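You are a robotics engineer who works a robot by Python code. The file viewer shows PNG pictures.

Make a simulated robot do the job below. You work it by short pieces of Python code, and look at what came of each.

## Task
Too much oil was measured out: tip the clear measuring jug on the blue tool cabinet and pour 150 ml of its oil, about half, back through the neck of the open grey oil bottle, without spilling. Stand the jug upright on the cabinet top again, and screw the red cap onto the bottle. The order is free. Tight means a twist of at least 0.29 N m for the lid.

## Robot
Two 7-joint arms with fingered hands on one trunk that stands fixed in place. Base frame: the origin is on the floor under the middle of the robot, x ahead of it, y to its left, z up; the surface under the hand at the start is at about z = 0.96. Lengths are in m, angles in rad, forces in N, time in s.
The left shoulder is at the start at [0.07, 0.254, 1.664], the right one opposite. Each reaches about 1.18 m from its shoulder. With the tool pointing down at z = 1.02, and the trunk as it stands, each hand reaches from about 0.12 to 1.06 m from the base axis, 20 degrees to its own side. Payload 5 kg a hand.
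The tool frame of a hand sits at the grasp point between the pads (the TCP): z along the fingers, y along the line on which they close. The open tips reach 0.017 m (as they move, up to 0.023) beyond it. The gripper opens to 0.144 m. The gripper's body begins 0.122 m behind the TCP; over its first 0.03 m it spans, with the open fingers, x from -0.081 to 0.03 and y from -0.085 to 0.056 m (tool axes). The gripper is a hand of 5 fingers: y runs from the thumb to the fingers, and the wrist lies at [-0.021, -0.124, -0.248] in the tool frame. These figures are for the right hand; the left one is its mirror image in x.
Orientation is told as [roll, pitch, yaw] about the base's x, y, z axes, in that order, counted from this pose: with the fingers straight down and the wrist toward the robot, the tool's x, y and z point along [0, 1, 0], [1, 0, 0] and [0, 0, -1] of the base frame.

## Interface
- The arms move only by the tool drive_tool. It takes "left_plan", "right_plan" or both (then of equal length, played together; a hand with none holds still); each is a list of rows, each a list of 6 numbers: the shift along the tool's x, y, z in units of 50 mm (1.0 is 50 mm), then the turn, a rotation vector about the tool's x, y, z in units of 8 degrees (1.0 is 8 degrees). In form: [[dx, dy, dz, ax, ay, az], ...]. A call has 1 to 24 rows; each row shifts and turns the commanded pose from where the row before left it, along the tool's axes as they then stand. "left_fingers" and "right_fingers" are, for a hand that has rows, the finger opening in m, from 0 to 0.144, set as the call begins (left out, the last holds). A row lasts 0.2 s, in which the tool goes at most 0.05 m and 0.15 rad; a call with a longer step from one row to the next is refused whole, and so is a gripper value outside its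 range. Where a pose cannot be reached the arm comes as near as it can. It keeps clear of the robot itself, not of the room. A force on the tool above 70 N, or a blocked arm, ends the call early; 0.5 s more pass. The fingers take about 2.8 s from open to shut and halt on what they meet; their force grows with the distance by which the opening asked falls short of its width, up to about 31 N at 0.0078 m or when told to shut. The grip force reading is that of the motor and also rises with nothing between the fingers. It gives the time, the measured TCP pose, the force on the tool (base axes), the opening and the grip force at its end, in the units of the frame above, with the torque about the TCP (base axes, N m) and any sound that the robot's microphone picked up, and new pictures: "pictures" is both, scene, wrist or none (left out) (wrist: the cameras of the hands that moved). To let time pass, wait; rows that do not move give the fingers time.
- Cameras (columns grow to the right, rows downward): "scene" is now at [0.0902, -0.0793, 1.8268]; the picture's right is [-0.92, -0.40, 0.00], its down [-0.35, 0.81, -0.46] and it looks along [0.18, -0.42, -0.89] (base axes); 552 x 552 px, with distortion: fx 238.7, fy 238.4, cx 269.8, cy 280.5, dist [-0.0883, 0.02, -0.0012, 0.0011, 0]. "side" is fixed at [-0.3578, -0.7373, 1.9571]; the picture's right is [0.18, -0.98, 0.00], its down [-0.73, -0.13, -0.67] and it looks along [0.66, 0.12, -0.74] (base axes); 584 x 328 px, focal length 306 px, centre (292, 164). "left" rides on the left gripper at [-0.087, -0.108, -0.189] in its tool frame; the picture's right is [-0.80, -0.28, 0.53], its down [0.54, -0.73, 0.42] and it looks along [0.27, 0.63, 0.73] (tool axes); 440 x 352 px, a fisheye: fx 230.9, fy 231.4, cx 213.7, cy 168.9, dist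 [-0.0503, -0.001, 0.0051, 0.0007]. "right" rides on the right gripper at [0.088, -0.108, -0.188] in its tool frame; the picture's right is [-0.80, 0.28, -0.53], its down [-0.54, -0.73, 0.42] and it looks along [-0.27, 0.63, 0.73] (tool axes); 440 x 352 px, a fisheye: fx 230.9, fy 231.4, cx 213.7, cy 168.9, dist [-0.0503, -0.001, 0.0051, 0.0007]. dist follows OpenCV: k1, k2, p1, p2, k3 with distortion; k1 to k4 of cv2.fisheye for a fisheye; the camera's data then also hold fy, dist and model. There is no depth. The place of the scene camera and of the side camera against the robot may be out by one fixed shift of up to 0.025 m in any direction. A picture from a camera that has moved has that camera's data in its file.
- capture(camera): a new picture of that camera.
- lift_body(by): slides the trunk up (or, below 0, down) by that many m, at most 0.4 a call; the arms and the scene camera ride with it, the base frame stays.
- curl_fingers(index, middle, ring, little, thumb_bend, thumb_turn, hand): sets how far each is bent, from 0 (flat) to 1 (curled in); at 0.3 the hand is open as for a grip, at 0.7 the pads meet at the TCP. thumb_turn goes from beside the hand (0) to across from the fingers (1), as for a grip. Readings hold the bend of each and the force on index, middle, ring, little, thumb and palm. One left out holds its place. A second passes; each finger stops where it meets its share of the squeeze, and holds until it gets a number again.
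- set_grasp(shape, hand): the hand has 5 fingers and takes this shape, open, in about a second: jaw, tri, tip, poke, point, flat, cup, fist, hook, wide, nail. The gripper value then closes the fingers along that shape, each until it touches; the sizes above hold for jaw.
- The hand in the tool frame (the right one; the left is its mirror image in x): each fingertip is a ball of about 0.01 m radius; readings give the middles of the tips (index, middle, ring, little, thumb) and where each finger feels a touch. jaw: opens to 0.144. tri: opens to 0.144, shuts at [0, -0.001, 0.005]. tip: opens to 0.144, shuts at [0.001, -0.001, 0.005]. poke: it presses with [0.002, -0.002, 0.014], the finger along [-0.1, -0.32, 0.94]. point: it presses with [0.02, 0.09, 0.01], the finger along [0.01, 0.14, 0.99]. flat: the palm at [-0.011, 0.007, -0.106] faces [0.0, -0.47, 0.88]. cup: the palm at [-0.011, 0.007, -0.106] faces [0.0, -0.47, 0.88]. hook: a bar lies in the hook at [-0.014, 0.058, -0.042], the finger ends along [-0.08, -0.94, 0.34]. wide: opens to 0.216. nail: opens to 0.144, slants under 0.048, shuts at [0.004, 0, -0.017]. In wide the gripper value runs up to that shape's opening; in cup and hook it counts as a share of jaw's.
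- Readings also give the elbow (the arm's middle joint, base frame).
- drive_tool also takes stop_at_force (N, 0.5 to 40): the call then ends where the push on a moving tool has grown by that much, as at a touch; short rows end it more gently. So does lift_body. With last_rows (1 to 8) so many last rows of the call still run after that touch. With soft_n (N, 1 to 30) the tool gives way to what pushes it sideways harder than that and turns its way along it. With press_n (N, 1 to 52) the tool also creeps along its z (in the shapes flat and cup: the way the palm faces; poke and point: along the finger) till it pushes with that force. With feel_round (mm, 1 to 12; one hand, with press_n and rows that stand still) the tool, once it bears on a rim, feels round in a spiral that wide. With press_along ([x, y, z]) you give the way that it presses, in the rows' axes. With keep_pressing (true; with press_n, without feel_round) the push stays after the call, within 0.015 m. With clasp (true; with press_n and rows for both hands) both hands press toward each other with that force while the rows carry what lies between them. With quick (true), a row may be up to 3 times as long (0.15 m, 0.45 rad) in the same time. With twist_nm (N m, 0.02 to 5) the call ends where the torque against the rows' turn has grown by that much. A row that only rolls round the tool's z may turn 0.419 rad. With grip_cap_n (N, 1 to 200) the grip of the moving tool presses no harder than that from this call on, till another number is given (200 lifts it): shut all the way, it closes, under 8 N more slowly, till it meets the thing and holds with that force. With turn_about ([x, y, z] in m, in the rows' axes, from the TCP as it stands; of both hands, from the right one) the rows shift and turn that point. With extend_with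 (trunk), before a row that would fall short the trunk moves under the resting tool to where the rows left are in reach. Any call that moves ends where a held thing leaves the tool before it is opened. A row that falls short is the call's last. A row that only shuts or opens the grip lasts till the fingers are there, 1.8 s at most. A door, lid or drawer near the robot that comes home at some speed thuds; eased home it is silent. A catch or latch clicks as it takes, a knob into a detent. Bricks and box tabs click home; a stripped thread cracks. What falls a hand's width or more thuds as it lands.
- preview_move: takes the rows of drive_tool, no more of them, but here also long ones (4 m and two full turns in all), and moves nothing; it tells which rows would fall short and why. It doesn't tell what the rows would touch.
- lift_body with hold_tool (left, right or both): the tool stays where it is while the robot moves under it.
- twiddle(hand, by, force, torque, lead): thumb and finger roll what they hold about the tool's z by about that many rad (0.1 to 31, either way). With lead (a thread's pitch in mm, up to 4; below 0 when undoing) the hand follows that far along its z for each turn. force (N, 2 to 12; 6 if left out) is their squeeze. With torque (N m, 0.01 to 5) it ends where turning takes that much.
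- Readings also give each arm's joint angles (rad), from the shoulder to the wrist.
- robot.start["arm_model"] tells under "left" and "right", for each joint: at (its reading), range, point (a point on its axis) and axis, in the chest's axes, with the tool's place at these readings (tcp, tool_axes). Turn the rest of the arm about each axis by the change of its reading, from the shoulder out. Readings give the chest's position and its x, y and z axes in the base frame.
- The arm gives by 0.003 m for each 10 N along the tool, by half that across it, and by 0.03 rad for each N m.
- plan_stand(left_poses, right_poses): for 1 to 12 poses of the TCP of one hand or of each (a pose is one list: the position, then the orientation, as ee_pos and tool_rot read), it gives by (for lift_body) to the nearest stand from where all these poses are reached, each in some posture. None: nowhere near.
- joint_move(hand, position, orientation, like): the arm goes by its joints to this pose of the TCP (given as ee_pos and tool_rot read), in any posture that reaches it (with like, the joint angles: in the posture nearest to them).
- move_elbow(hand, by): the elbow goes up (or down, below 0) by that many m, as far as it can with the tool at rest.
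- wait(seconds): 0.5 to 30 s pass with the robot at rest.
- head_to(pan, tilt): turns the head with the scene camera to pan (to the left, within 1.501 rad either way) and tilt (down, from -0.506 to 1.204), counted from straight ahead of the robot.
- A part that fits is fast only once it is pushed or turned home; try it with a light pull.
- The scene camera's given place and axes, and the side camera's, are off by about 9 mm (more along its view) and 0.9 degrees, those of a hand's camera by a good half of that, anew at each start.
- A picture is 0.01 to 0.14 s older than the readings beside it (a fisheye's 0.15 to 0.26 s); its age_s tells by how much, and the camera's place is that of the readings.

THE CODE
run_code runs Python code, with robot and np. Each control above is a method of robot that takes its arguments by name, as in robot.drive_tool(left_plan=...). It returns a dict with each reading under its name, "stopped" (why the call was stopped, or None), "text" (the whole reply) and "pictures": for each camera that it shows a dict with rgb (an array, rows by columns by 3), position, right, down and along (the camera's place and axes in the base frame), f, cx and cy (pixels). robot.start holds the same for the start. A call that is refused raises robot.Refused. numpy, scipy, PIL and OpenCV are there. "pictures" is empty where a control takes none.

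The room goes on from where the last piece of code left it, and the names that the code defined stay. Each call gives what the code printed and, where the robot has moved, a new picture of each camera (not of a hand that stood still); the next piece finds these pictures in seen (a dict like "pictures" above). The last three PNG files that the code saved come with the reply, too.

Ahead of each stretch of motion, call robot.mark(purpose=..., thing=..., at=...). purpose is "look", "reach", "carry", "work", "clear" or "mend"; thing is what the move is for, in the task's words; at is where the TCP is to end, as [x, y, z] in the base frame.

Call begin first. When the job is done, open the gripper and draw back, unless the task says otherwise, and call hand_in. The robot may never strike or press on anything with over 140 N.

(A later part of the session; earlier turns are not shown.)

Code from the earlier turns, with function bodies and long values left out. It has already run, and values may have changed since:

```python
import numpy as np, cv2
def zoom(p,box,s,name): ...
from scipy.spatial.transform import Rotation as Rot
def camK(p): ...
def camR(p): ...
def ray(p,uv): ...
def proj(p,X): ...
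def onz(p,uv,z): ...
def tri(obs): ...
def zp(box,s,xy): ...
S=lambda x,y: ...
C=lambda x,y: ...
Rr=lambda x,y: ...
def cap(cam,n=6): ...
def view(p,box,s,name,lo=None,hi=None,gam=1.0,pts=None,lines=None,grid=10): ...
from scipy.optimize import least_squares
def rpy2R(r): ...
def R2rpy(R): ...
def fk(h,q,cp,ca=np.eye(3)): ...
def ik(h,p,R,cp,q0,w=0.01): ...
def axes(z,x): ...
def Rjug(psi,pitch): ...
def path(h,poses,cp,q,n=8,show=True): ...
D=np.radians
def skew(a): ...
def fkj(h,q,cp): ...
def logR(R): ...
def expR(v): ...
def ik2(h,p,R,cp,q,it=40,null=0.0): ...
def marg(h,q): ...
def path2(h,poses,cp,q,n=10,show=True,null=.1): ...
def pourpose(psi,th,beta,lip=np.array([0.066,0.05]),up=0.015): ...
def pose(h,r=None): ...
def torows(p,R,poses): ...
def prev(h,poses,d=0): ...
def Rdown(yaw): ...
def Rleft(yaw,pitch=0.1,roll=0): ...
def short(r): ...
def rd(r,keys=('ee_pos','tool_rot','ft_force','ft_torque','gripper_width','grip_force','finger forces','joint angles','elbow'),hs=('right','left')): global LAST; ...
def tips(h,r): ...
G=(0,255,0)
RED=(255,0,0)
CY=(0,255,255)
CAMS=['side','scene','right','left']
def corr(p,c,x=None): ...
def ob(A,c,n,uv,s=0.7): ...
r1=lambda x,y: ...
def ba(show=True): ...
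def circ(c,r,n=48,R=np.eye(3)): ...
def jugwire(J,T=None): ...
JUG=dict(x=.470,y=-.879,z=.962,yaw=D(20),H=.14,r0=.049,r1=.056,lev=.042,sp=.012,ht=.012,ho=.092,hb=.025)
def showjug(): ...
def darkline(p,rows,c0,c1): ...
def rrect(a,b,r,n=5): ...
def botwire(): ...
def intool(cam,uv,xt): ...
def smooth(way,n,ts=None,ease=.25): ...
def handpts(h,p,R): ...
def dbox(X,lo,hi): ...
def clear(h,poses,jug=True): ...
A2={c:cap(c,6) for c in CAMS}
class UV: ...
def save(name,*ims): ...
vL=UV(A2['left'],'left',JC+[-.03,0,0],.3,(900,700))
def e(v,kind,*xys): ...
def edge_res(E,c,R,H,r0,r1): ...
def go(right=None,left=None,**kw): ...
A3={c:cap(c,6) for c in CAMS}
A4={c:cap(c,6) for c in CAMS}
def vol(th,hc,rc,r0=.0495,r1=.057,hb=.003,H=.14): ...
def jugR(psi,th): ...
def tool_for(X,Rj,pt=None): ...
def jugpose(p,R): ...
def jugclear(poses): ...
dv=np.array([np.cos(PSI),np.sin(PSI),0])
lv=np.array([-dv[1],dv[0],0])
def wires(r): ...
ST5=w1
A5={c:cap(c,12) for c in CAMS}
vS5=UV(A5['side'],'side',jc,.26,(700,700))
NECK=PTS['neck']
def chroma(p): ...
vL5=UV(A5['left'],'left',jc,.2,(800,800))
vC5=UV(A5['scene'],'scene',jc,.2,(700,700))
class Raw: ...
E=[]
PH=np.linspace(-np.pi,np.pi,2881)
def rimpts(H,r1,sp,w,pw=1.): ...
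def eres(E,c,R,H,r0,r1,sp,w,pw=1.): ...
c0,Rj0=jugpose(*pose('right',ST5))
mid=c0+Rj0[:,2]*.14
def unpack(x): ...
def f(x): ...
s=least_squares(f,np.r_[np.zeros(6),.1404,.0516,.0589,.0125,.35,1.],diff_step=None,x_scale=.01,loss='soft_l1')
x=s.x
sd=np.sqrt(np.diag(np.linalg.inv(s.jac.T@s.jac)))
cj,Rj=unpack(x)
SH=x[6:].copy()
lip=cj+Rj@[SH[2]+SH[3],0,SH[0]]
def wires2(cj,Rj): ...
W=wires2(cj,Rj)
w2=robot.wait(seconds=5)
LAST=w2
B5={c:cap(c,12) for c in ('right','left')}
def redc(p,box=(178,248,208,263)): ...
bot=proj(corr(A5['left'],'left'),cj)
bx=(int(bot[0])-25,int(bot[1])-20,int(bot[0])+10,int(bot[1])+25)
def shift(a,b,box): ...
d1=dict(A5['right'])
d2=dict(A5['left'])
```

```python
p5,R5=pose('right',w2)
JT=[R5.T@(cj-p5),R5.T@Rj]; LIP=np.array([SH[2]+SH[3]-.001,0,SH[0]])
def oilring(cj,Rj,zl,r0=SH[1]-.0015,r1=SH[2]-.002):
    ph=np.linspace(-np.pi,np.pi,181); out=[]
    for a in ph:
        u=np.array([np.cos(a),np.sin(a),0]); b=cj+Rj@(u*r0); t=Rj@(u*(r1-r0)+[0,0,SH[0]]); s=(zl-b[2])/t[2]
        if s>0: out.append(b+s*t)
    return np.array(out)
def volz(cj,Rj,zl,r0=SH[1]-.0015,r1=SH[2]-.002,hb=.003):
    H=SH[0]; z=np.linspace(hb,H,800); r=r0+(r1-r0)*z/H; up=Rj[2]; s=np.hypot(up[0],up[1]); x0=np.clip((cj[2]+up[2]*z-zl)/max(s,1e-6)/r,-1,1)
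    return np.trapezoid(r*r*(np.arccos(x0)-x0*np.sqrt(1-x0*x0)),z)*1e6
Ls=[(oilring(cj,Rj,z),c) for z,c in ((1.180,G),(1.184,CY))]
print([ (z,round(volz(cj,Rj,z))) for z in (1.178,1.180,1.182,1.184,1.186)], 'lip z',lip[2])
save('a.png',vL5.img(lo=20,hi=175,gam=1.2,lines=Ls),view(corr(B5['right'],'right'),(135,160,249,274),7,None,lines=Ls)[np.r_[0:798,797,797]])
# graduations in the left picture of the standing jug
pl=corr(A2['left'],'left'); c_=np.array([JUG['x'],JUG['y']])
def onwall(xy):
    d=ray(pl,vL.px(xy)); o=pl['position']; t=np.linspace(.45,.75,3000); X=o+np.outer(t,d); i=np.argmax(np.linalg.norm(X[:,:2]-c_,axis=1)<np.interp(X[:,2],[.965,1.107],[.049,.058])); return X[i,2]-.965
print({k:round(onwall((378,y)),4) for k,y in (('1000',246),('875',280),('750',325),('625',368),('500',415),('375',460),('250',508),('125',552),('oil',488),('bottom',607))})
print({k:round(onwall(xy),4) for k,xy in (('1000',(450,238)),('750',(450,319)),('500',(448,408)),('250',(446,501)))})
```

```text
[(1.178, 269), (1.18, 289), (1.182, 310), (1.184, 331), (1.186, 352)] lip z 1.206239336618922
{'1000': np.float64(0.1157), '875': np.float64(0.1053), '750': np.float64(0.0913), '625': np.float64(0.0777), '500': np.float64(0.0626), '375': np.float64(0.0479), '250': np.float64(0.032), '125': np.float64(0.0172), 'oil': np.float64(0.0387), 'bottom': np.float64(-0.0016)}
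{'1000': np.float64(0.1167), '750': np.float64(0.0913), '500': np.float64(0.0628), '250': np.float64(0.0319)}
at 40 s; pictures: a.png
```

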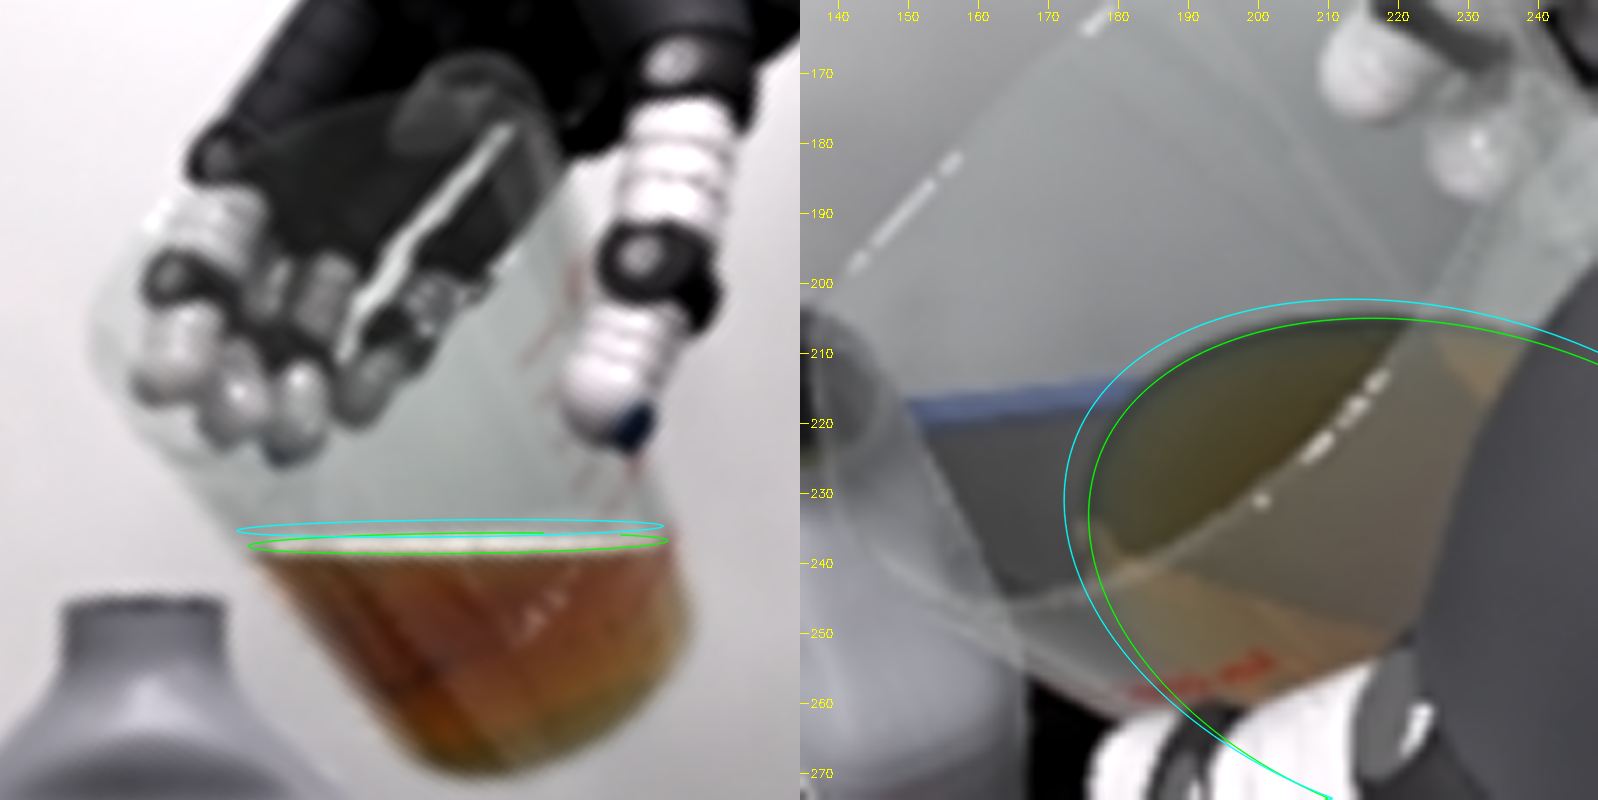

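```python
PSI=D(65); dv=np.array([np.cos(PSI),np.sin(PSI),0]); lv=np.array([-dv[1],dv[0],0]); UP=np.array([0,0,1.])
KV=300/289
for th in range(54,76,2):
    R_=jugR(PSI,D(th)); o=[]
    for pt in ([SH[2]+SH[3]-.002,0,SH[0]],[SH[2]-.002,0,SH[0]]): o.append(round(KV*volz(np.zeros(3),R_,(R_@pt)[2])))
    print(th,o)
def lipat(f,l,u,th): return tool_for(NECK+dv*f+lv*l+UP*u,jugR(PSI,D(th)))
RP=smooth([pose('right'),lipat(-.004,0,.015,55)],14,ease=.3)
print(jugclear(RP),clear('right',RP,jug=False))
robot.mark(purpose='work',thing='pour the oil from the measuring jug into the oil bottle',at=RP[-1][0].tolist())
r=go(RP)
def look(n=8,zl=None):
    global AX_,cjn,Rjn
    AX_={c:cap(c,n) for c in ('left','right','scene')}; cjn,Rjn=jugpose(*pose('right')); lip=cjn+Rjn@LIP
    print('lip fwd,left,up',np.round(np.array([(lip-NECK)@dv,(lip-NECK)@lv,(lip-NECK)[2]])*1e3,1),'ypr',Rot.from_matrix(Rjn).as_euler('ZYX',degrees=True),'mark',redc(AX_['right']))
    W=wires2(cjn,Rjn); P=[(lip,RED)]
    if zl: W=W+[(oilring(cjn,Rjn,zl),(255,255,0))]
    a=UV(AX_['left'],'left',NECK+UP*.02-dv*.03,.17,(800,700)); b=UV(AX_['scene'],'scene',NECK+UP*.02-dv*.03,.2,(700,700))
    save('a.png',a.img(lo=20,hi=175,gam=1.2,lines=W,pts=P),view(corr(AX_['right'],'right'),(110,165,210,265),7,None,lines=W,pts=P))
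    save('b.png',UV(AX_['left'],'left',NECK+UP*.008,.08,(560,560)).img(lo=20,hi=175,gam=1.2),view(AX_['right'],(116,182,172,238),10,None),UV(AX_['scene'],'scene',NECK+UP*.008,.12,(560,560)).img())
    return AX_
A6=look(); ST6=LAST
```

```text
54 [397, 518]
56 [351, 474]
58 [307, 429]
60 [264, 385]
62 [224, 342]
64 [186, 300]
66 [151, 260]
68 [119, 223]
70 [90, 187]
72 [64, 153]
74 [42, 122]
{'bottle': (0.011, 13), 'wall': (0.178, 0), 'top': (0.149, 3)} {'wall': (0.154, 0, 12), 'front': (0.268, 12, 0), 'top': (0.226, 13, 4), 'box': (0.294, 1, 4), 'bottle': (0.076, 13, 4)}
right miss mm [-0.6 -0.8  0.3] deg [ 0.13 -0.03  0.  ]
t 43.1 stopped None chest [0.0053, -0.0051, 1.5137]
right {'ee_pos': [0.5475, -0.7116, 1.2173], 'tool_rot': [0.229, -0.106, -0.515], 'ft_force': [-0.6, -0.8, -0.8], 'ft_torque': [0.29, -0.13, 0.05], 'gripper_width': 0.1053, 'grip_force': 31.1, 'finger forces': [15.4, 8.3, 2.8, 0.0, 27.7, 0.0], 'joint angles': [0.143, 2.131, -0.846, 2.004, 0.469, -0.176, 1.967], 'elbow': [0.0605, -0.6638, 1.739]}
  > right joints allow a turn about the tool's z of: [3.142, -6.283]
lip fwd,left,up [-4.9  0.2 15.5] ypr [65.0386 54.8676  0.047 ] mark [199.5512 255.7645]
at 44 s; pictures: scene, right, side, a.png, b.png
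```

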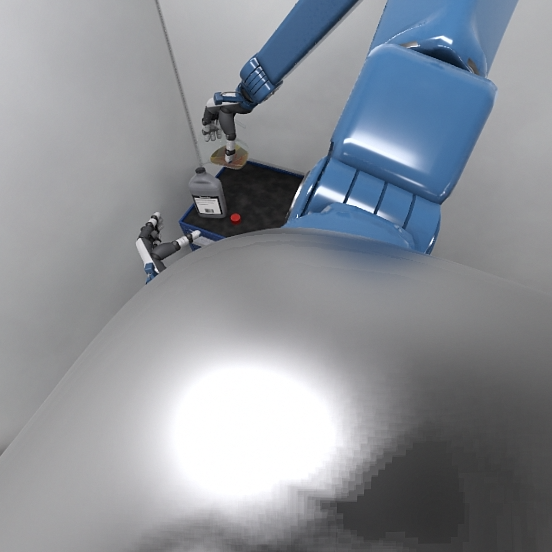

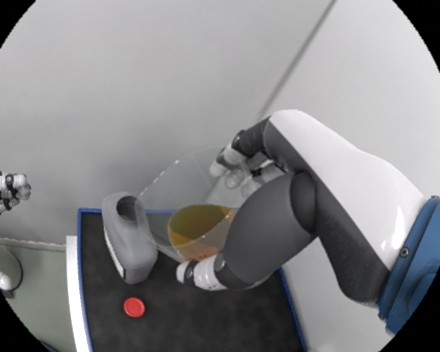

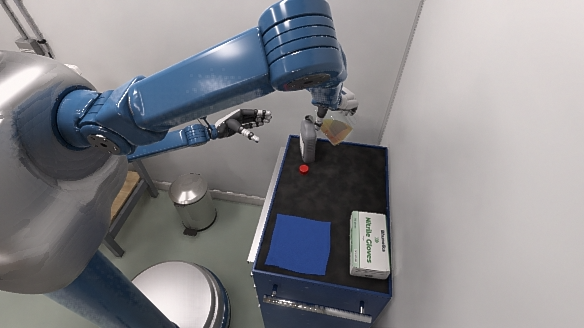

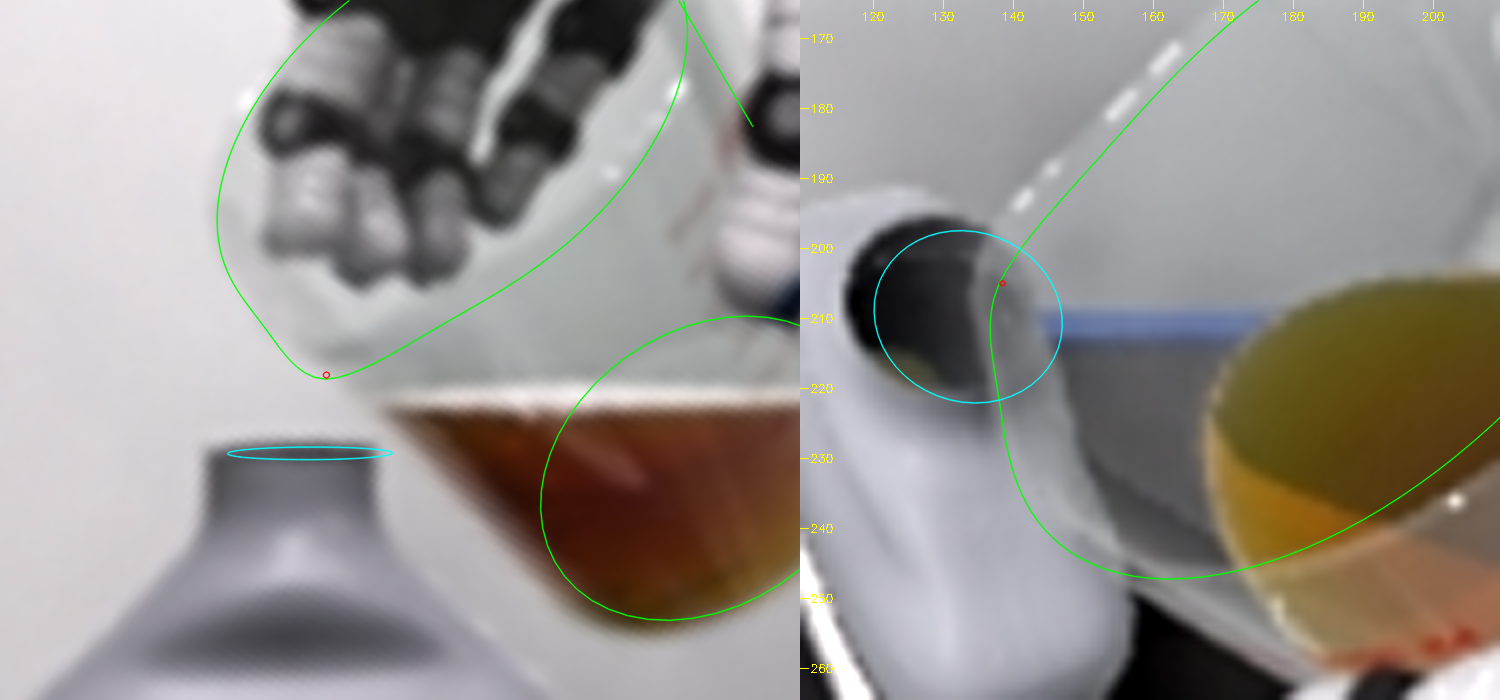

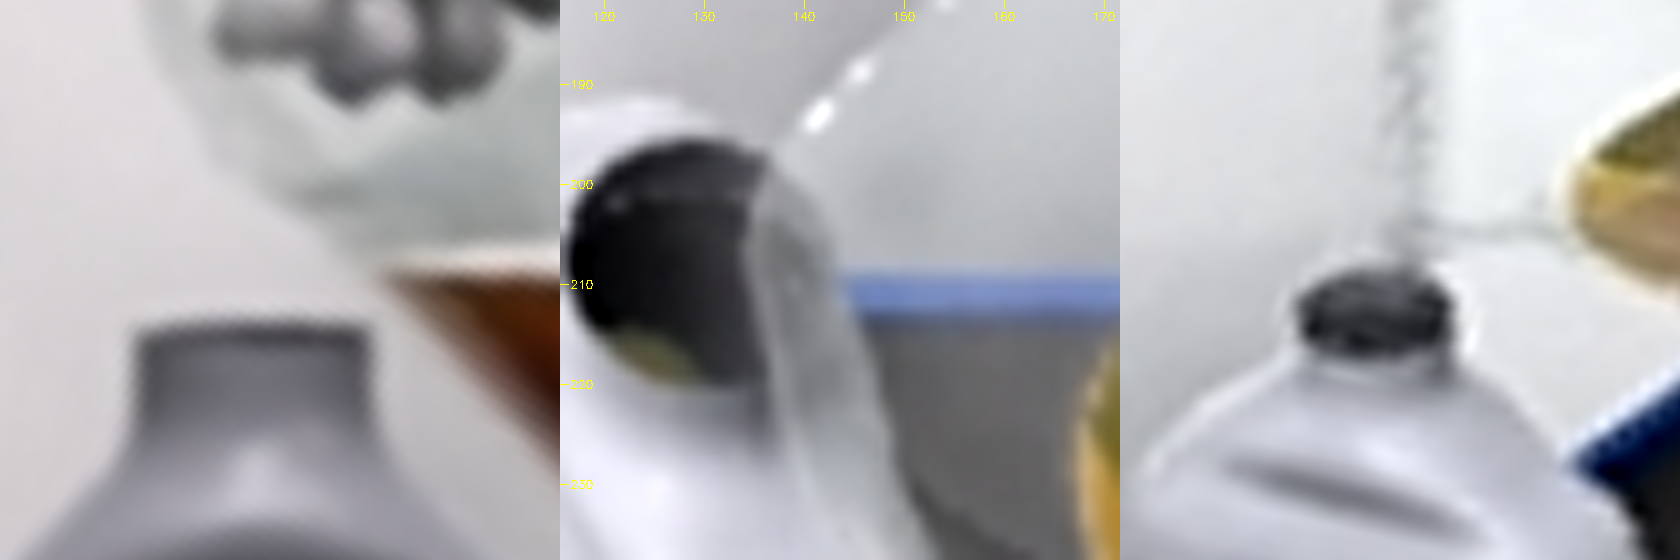

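```python
T=[]
for i in range(4):
    w=robot.wait(seconds=.5); T.append(np.r_[w['right_mean force'],w['right_ft_torque']])
print(np.array(T),np.mean(T,0),w['right_finger forces']); LAST=w
A6b={c:cap(c,8) for c in CAMS}
print('label top',shift(B5['left'],A6b['left'],(248,212,290,268)),'label bottom',shift(B5['left'],A6b['left'],(212,236,230,250)),'neck',shift(B5['left'],A6b['left'],(304,196,322,214)))
a=UV(B5['left'],'left',NECK-UP*.07,.26,(760,860)); b=UV(A6b['left'],'left',NECK-UP*.07,.26,(760,860))
ia=a.img(lo=20,hi=190); ib=b.img(lo=20,hi=190); mix=ib.copy(); mix[...,0]=ia.mean(2); mix[...,1]=mix[...,2]=ib.mean(2)
save('a.png',ib,mix)
save('b.png',UV(A6b['side'],'side',NECK,.2,(700,700)).img(),UV(A6b['scene'],'scene',NECK,.2,(700,700)).img())
```

```text
[[-1.05 -0.99 -1.08  0.29 -0.14  0.02]
 [-1.4  -0.94 -1.06  0.27 -0.14  0.02]
 [-0.62 -1.1  -0.88  0.28 -0.16  0.02]
 [-0.9  -0.76 -1.29  0.3  -0.11  0.03]] [-0.9925 -0.9475 -1.0775  0.285  -0.1375  0.0225] [15.5, 8.2, 2.9, 0.0, 28.1, 0.0]
label top [-1.4  -1.04] label bottom [-1.39 -1.03] neck [-1.14 -1.81]
at 46 s; pictures: scene, side, a.png, b.png
```

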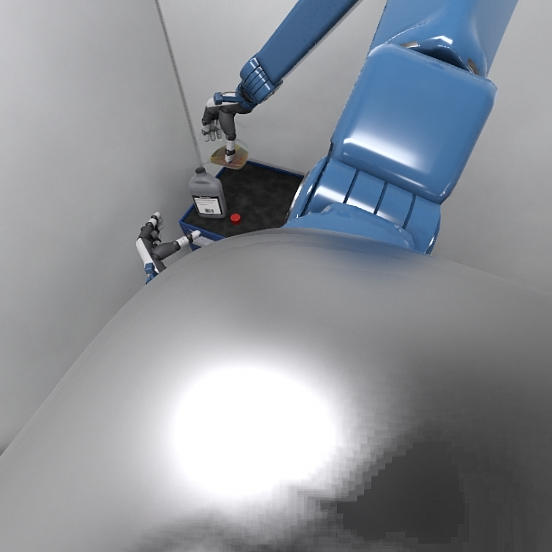

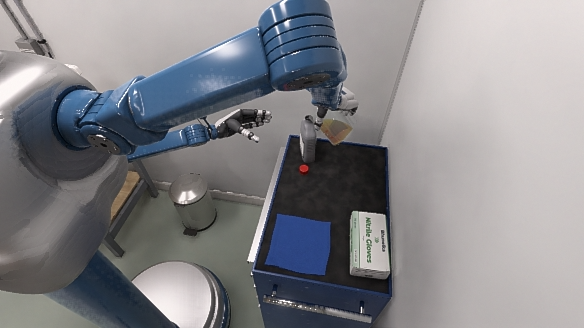

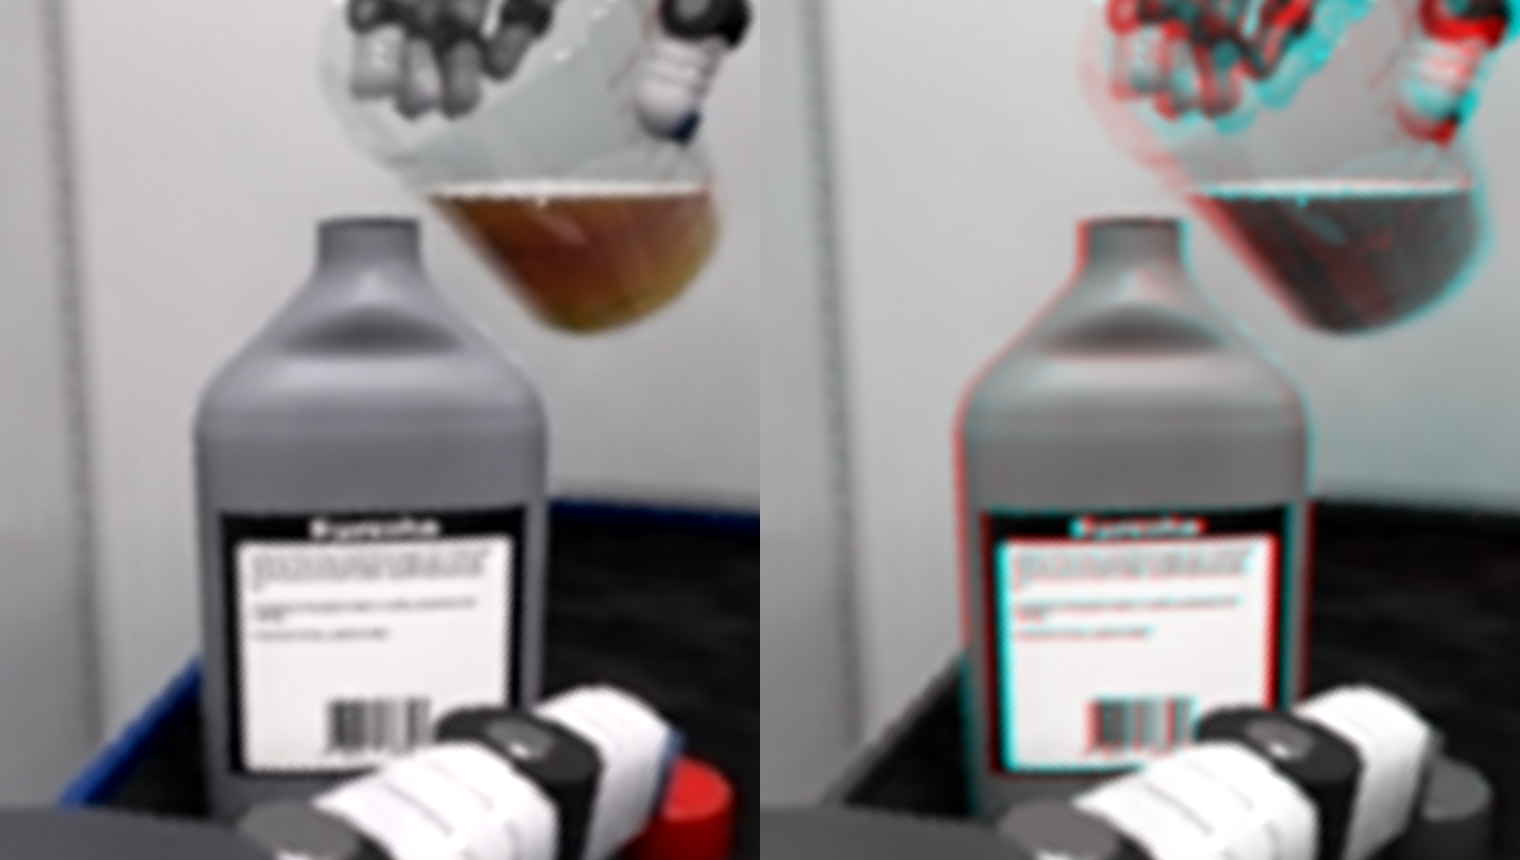

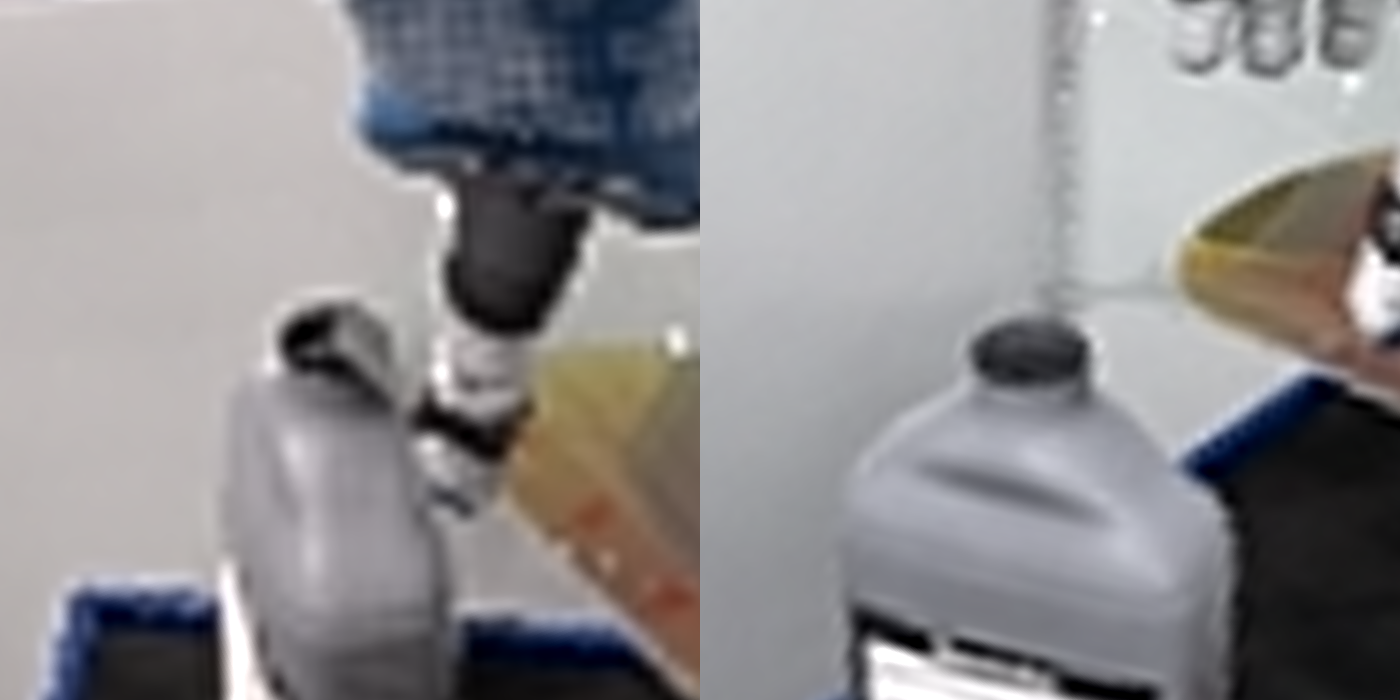

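```python
p,R=pose('right'); RP=smooth([(p,R),(p+[0,0,.011],R)],5,ease=.4)
robot.mark(purpose='mend',thing='lift the measuring jug off the bottle neck',at=RP[-1][0].tolist())
r=go(RP)
w=robot.wait(seconds=3); print(w['right_mean force'],w['right_ft_torque'],w['right_finger forces']); LAST=w; ST7=w
A7=look(10)
a=UV(B5['left'],'left',NECK-UP*.07,.26,(760,860)); b=UV(A7['left'],'left',NECK-UP*.07,.26,(760,860))
ia=a.img(lo=20,hi=190); ib=b.img(lo=20,hi=190); mix=ib.copy(); mix[...,0]=ia.mean(2); mix[...,1]=mix[...,2]=ib.mean(2)
save('c.png',ib,mix)
```

```text
right miss mm [ 1.7  0.5 -0.8] deg [-0.25  0.14 -0.03]
t 47.3 stopped None chest [0.0057, -0.0053, 1.5137]
right {'ee_pos': [0.5492, -0.7114, 1.2273], 'tool_rot': [0.224, -0.106, -0.515], 'ft_force': [-0.3, -0.2, -4.6], 'ft_torque': [0.08, -0.06, -0.02], 'gripper_width': 0.1051, 'grip_force': 31.4, 'finger forces': [16.0, 8.2, 3.3, 0.1, 28.4, 0.0], 'joint angles': [0.129, 2.155, -0.833, 2.009, 0.487, -0.169, 1.967], 'elbow': [0.0625, -0.6589, 1.7509]}
  > right joints allow a turn about the tool's z of: [3.142, -6.283]
[0.03, 0.21, -4.32] [0.1, -0.06, 0.03] [16.1, 8.4, 3.3, 0.1, 28.9, 0.1]
lip fwd,left,up [-4.3 -1.2 24.9] ypr [65.0405 55.1515  0.0864] mark [198.1997 255.8548]
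at 50 s; pictures: scene, right, side, a.png, b.png, c.png
```

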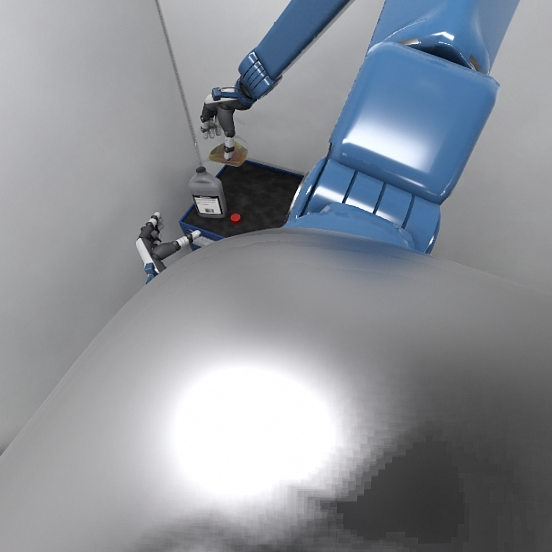

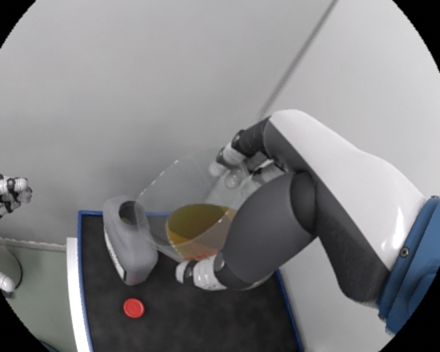

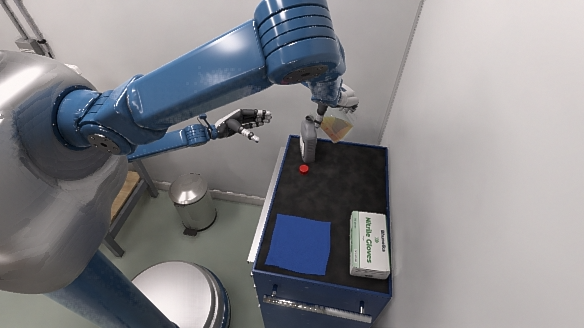

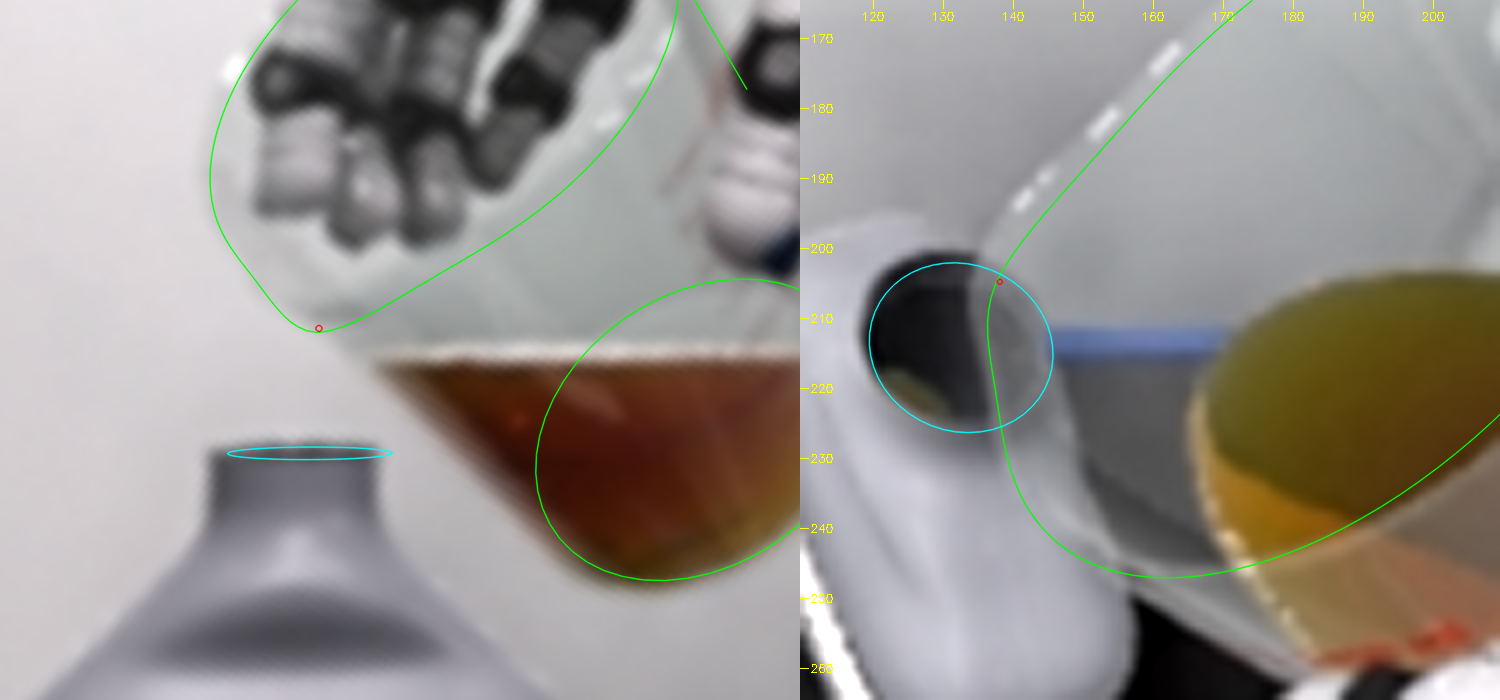

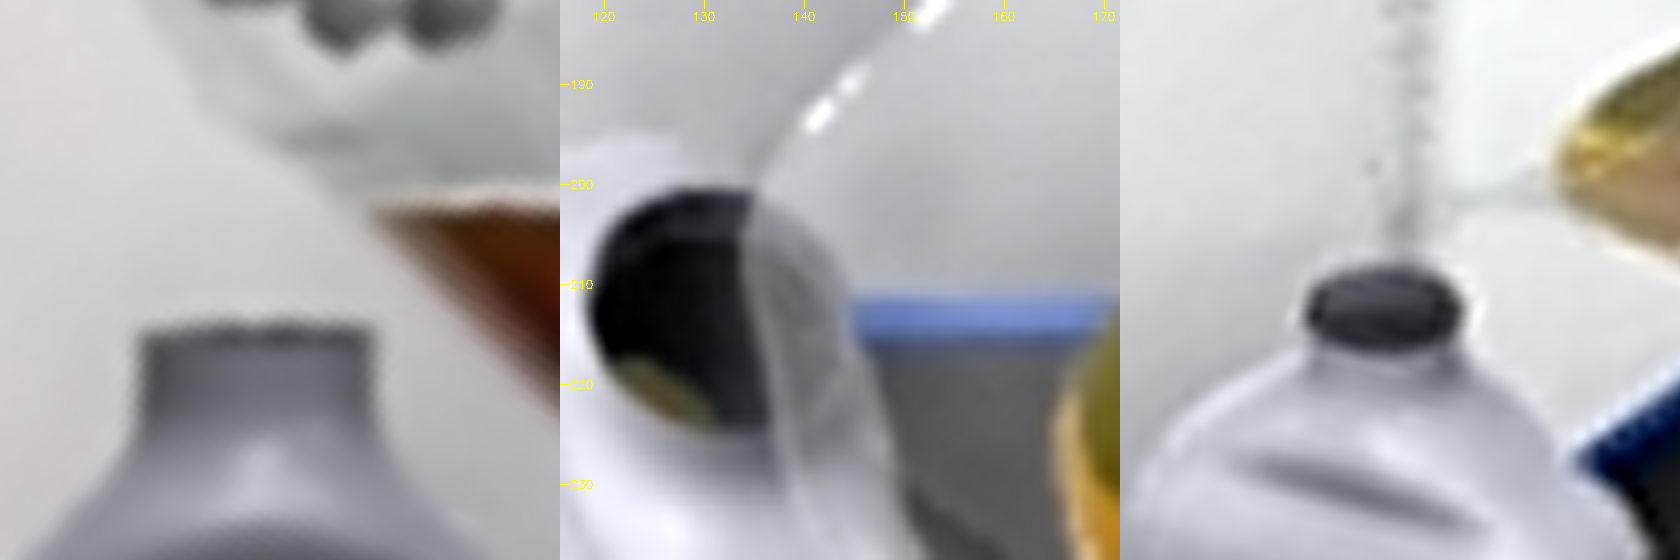

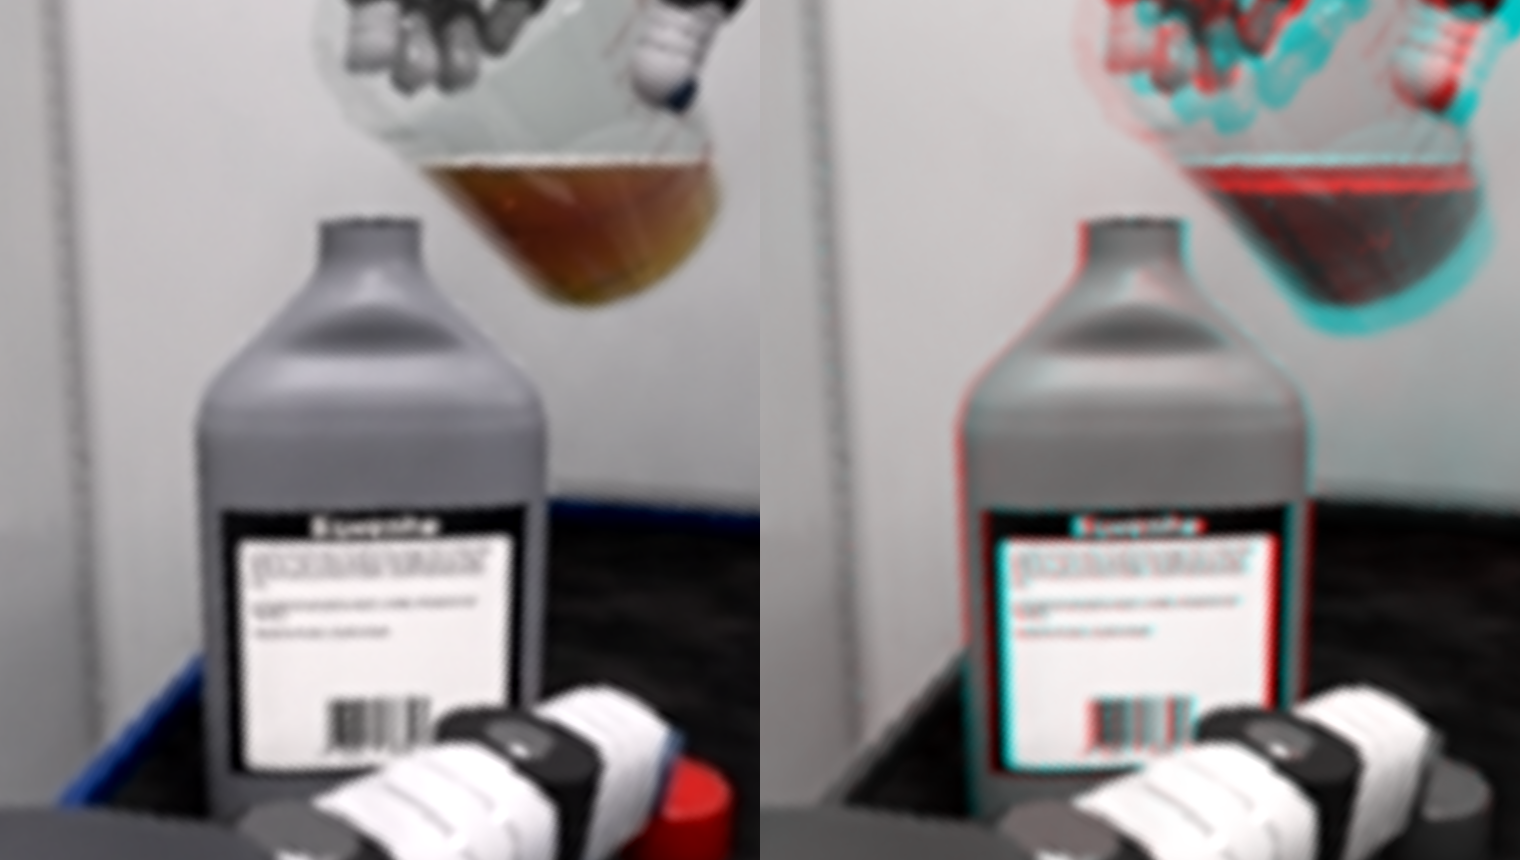

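```python
A7={c:cap(c,14) for c in CAMS}
jc=cjn+Rjn[:,2]*.075
vL7=UV(A7['left'],'left',jc,.2,(800,800)); vL7c=UV(chroma(A7['left']),'left',jc,.2,(800,800))
save('a.png',vL7.img(lo=20,hi=175,gam=1.5),vL7.img(lo=125,hi=165))
save('b.png',view(A7['right'],(112,135,252,265),8,None,lo=20,hi=190))
vC7=UV(A7['scene'],'scene',jc,.24,(700,700)); vS7=UV(A7['side'],'side',jc,.24,(700,700))
save('c.png',vC7.img(lo=70,hi=170),vS7.img())
```

```text
at 50 s; pictures: a.png, b.png, c.png
```

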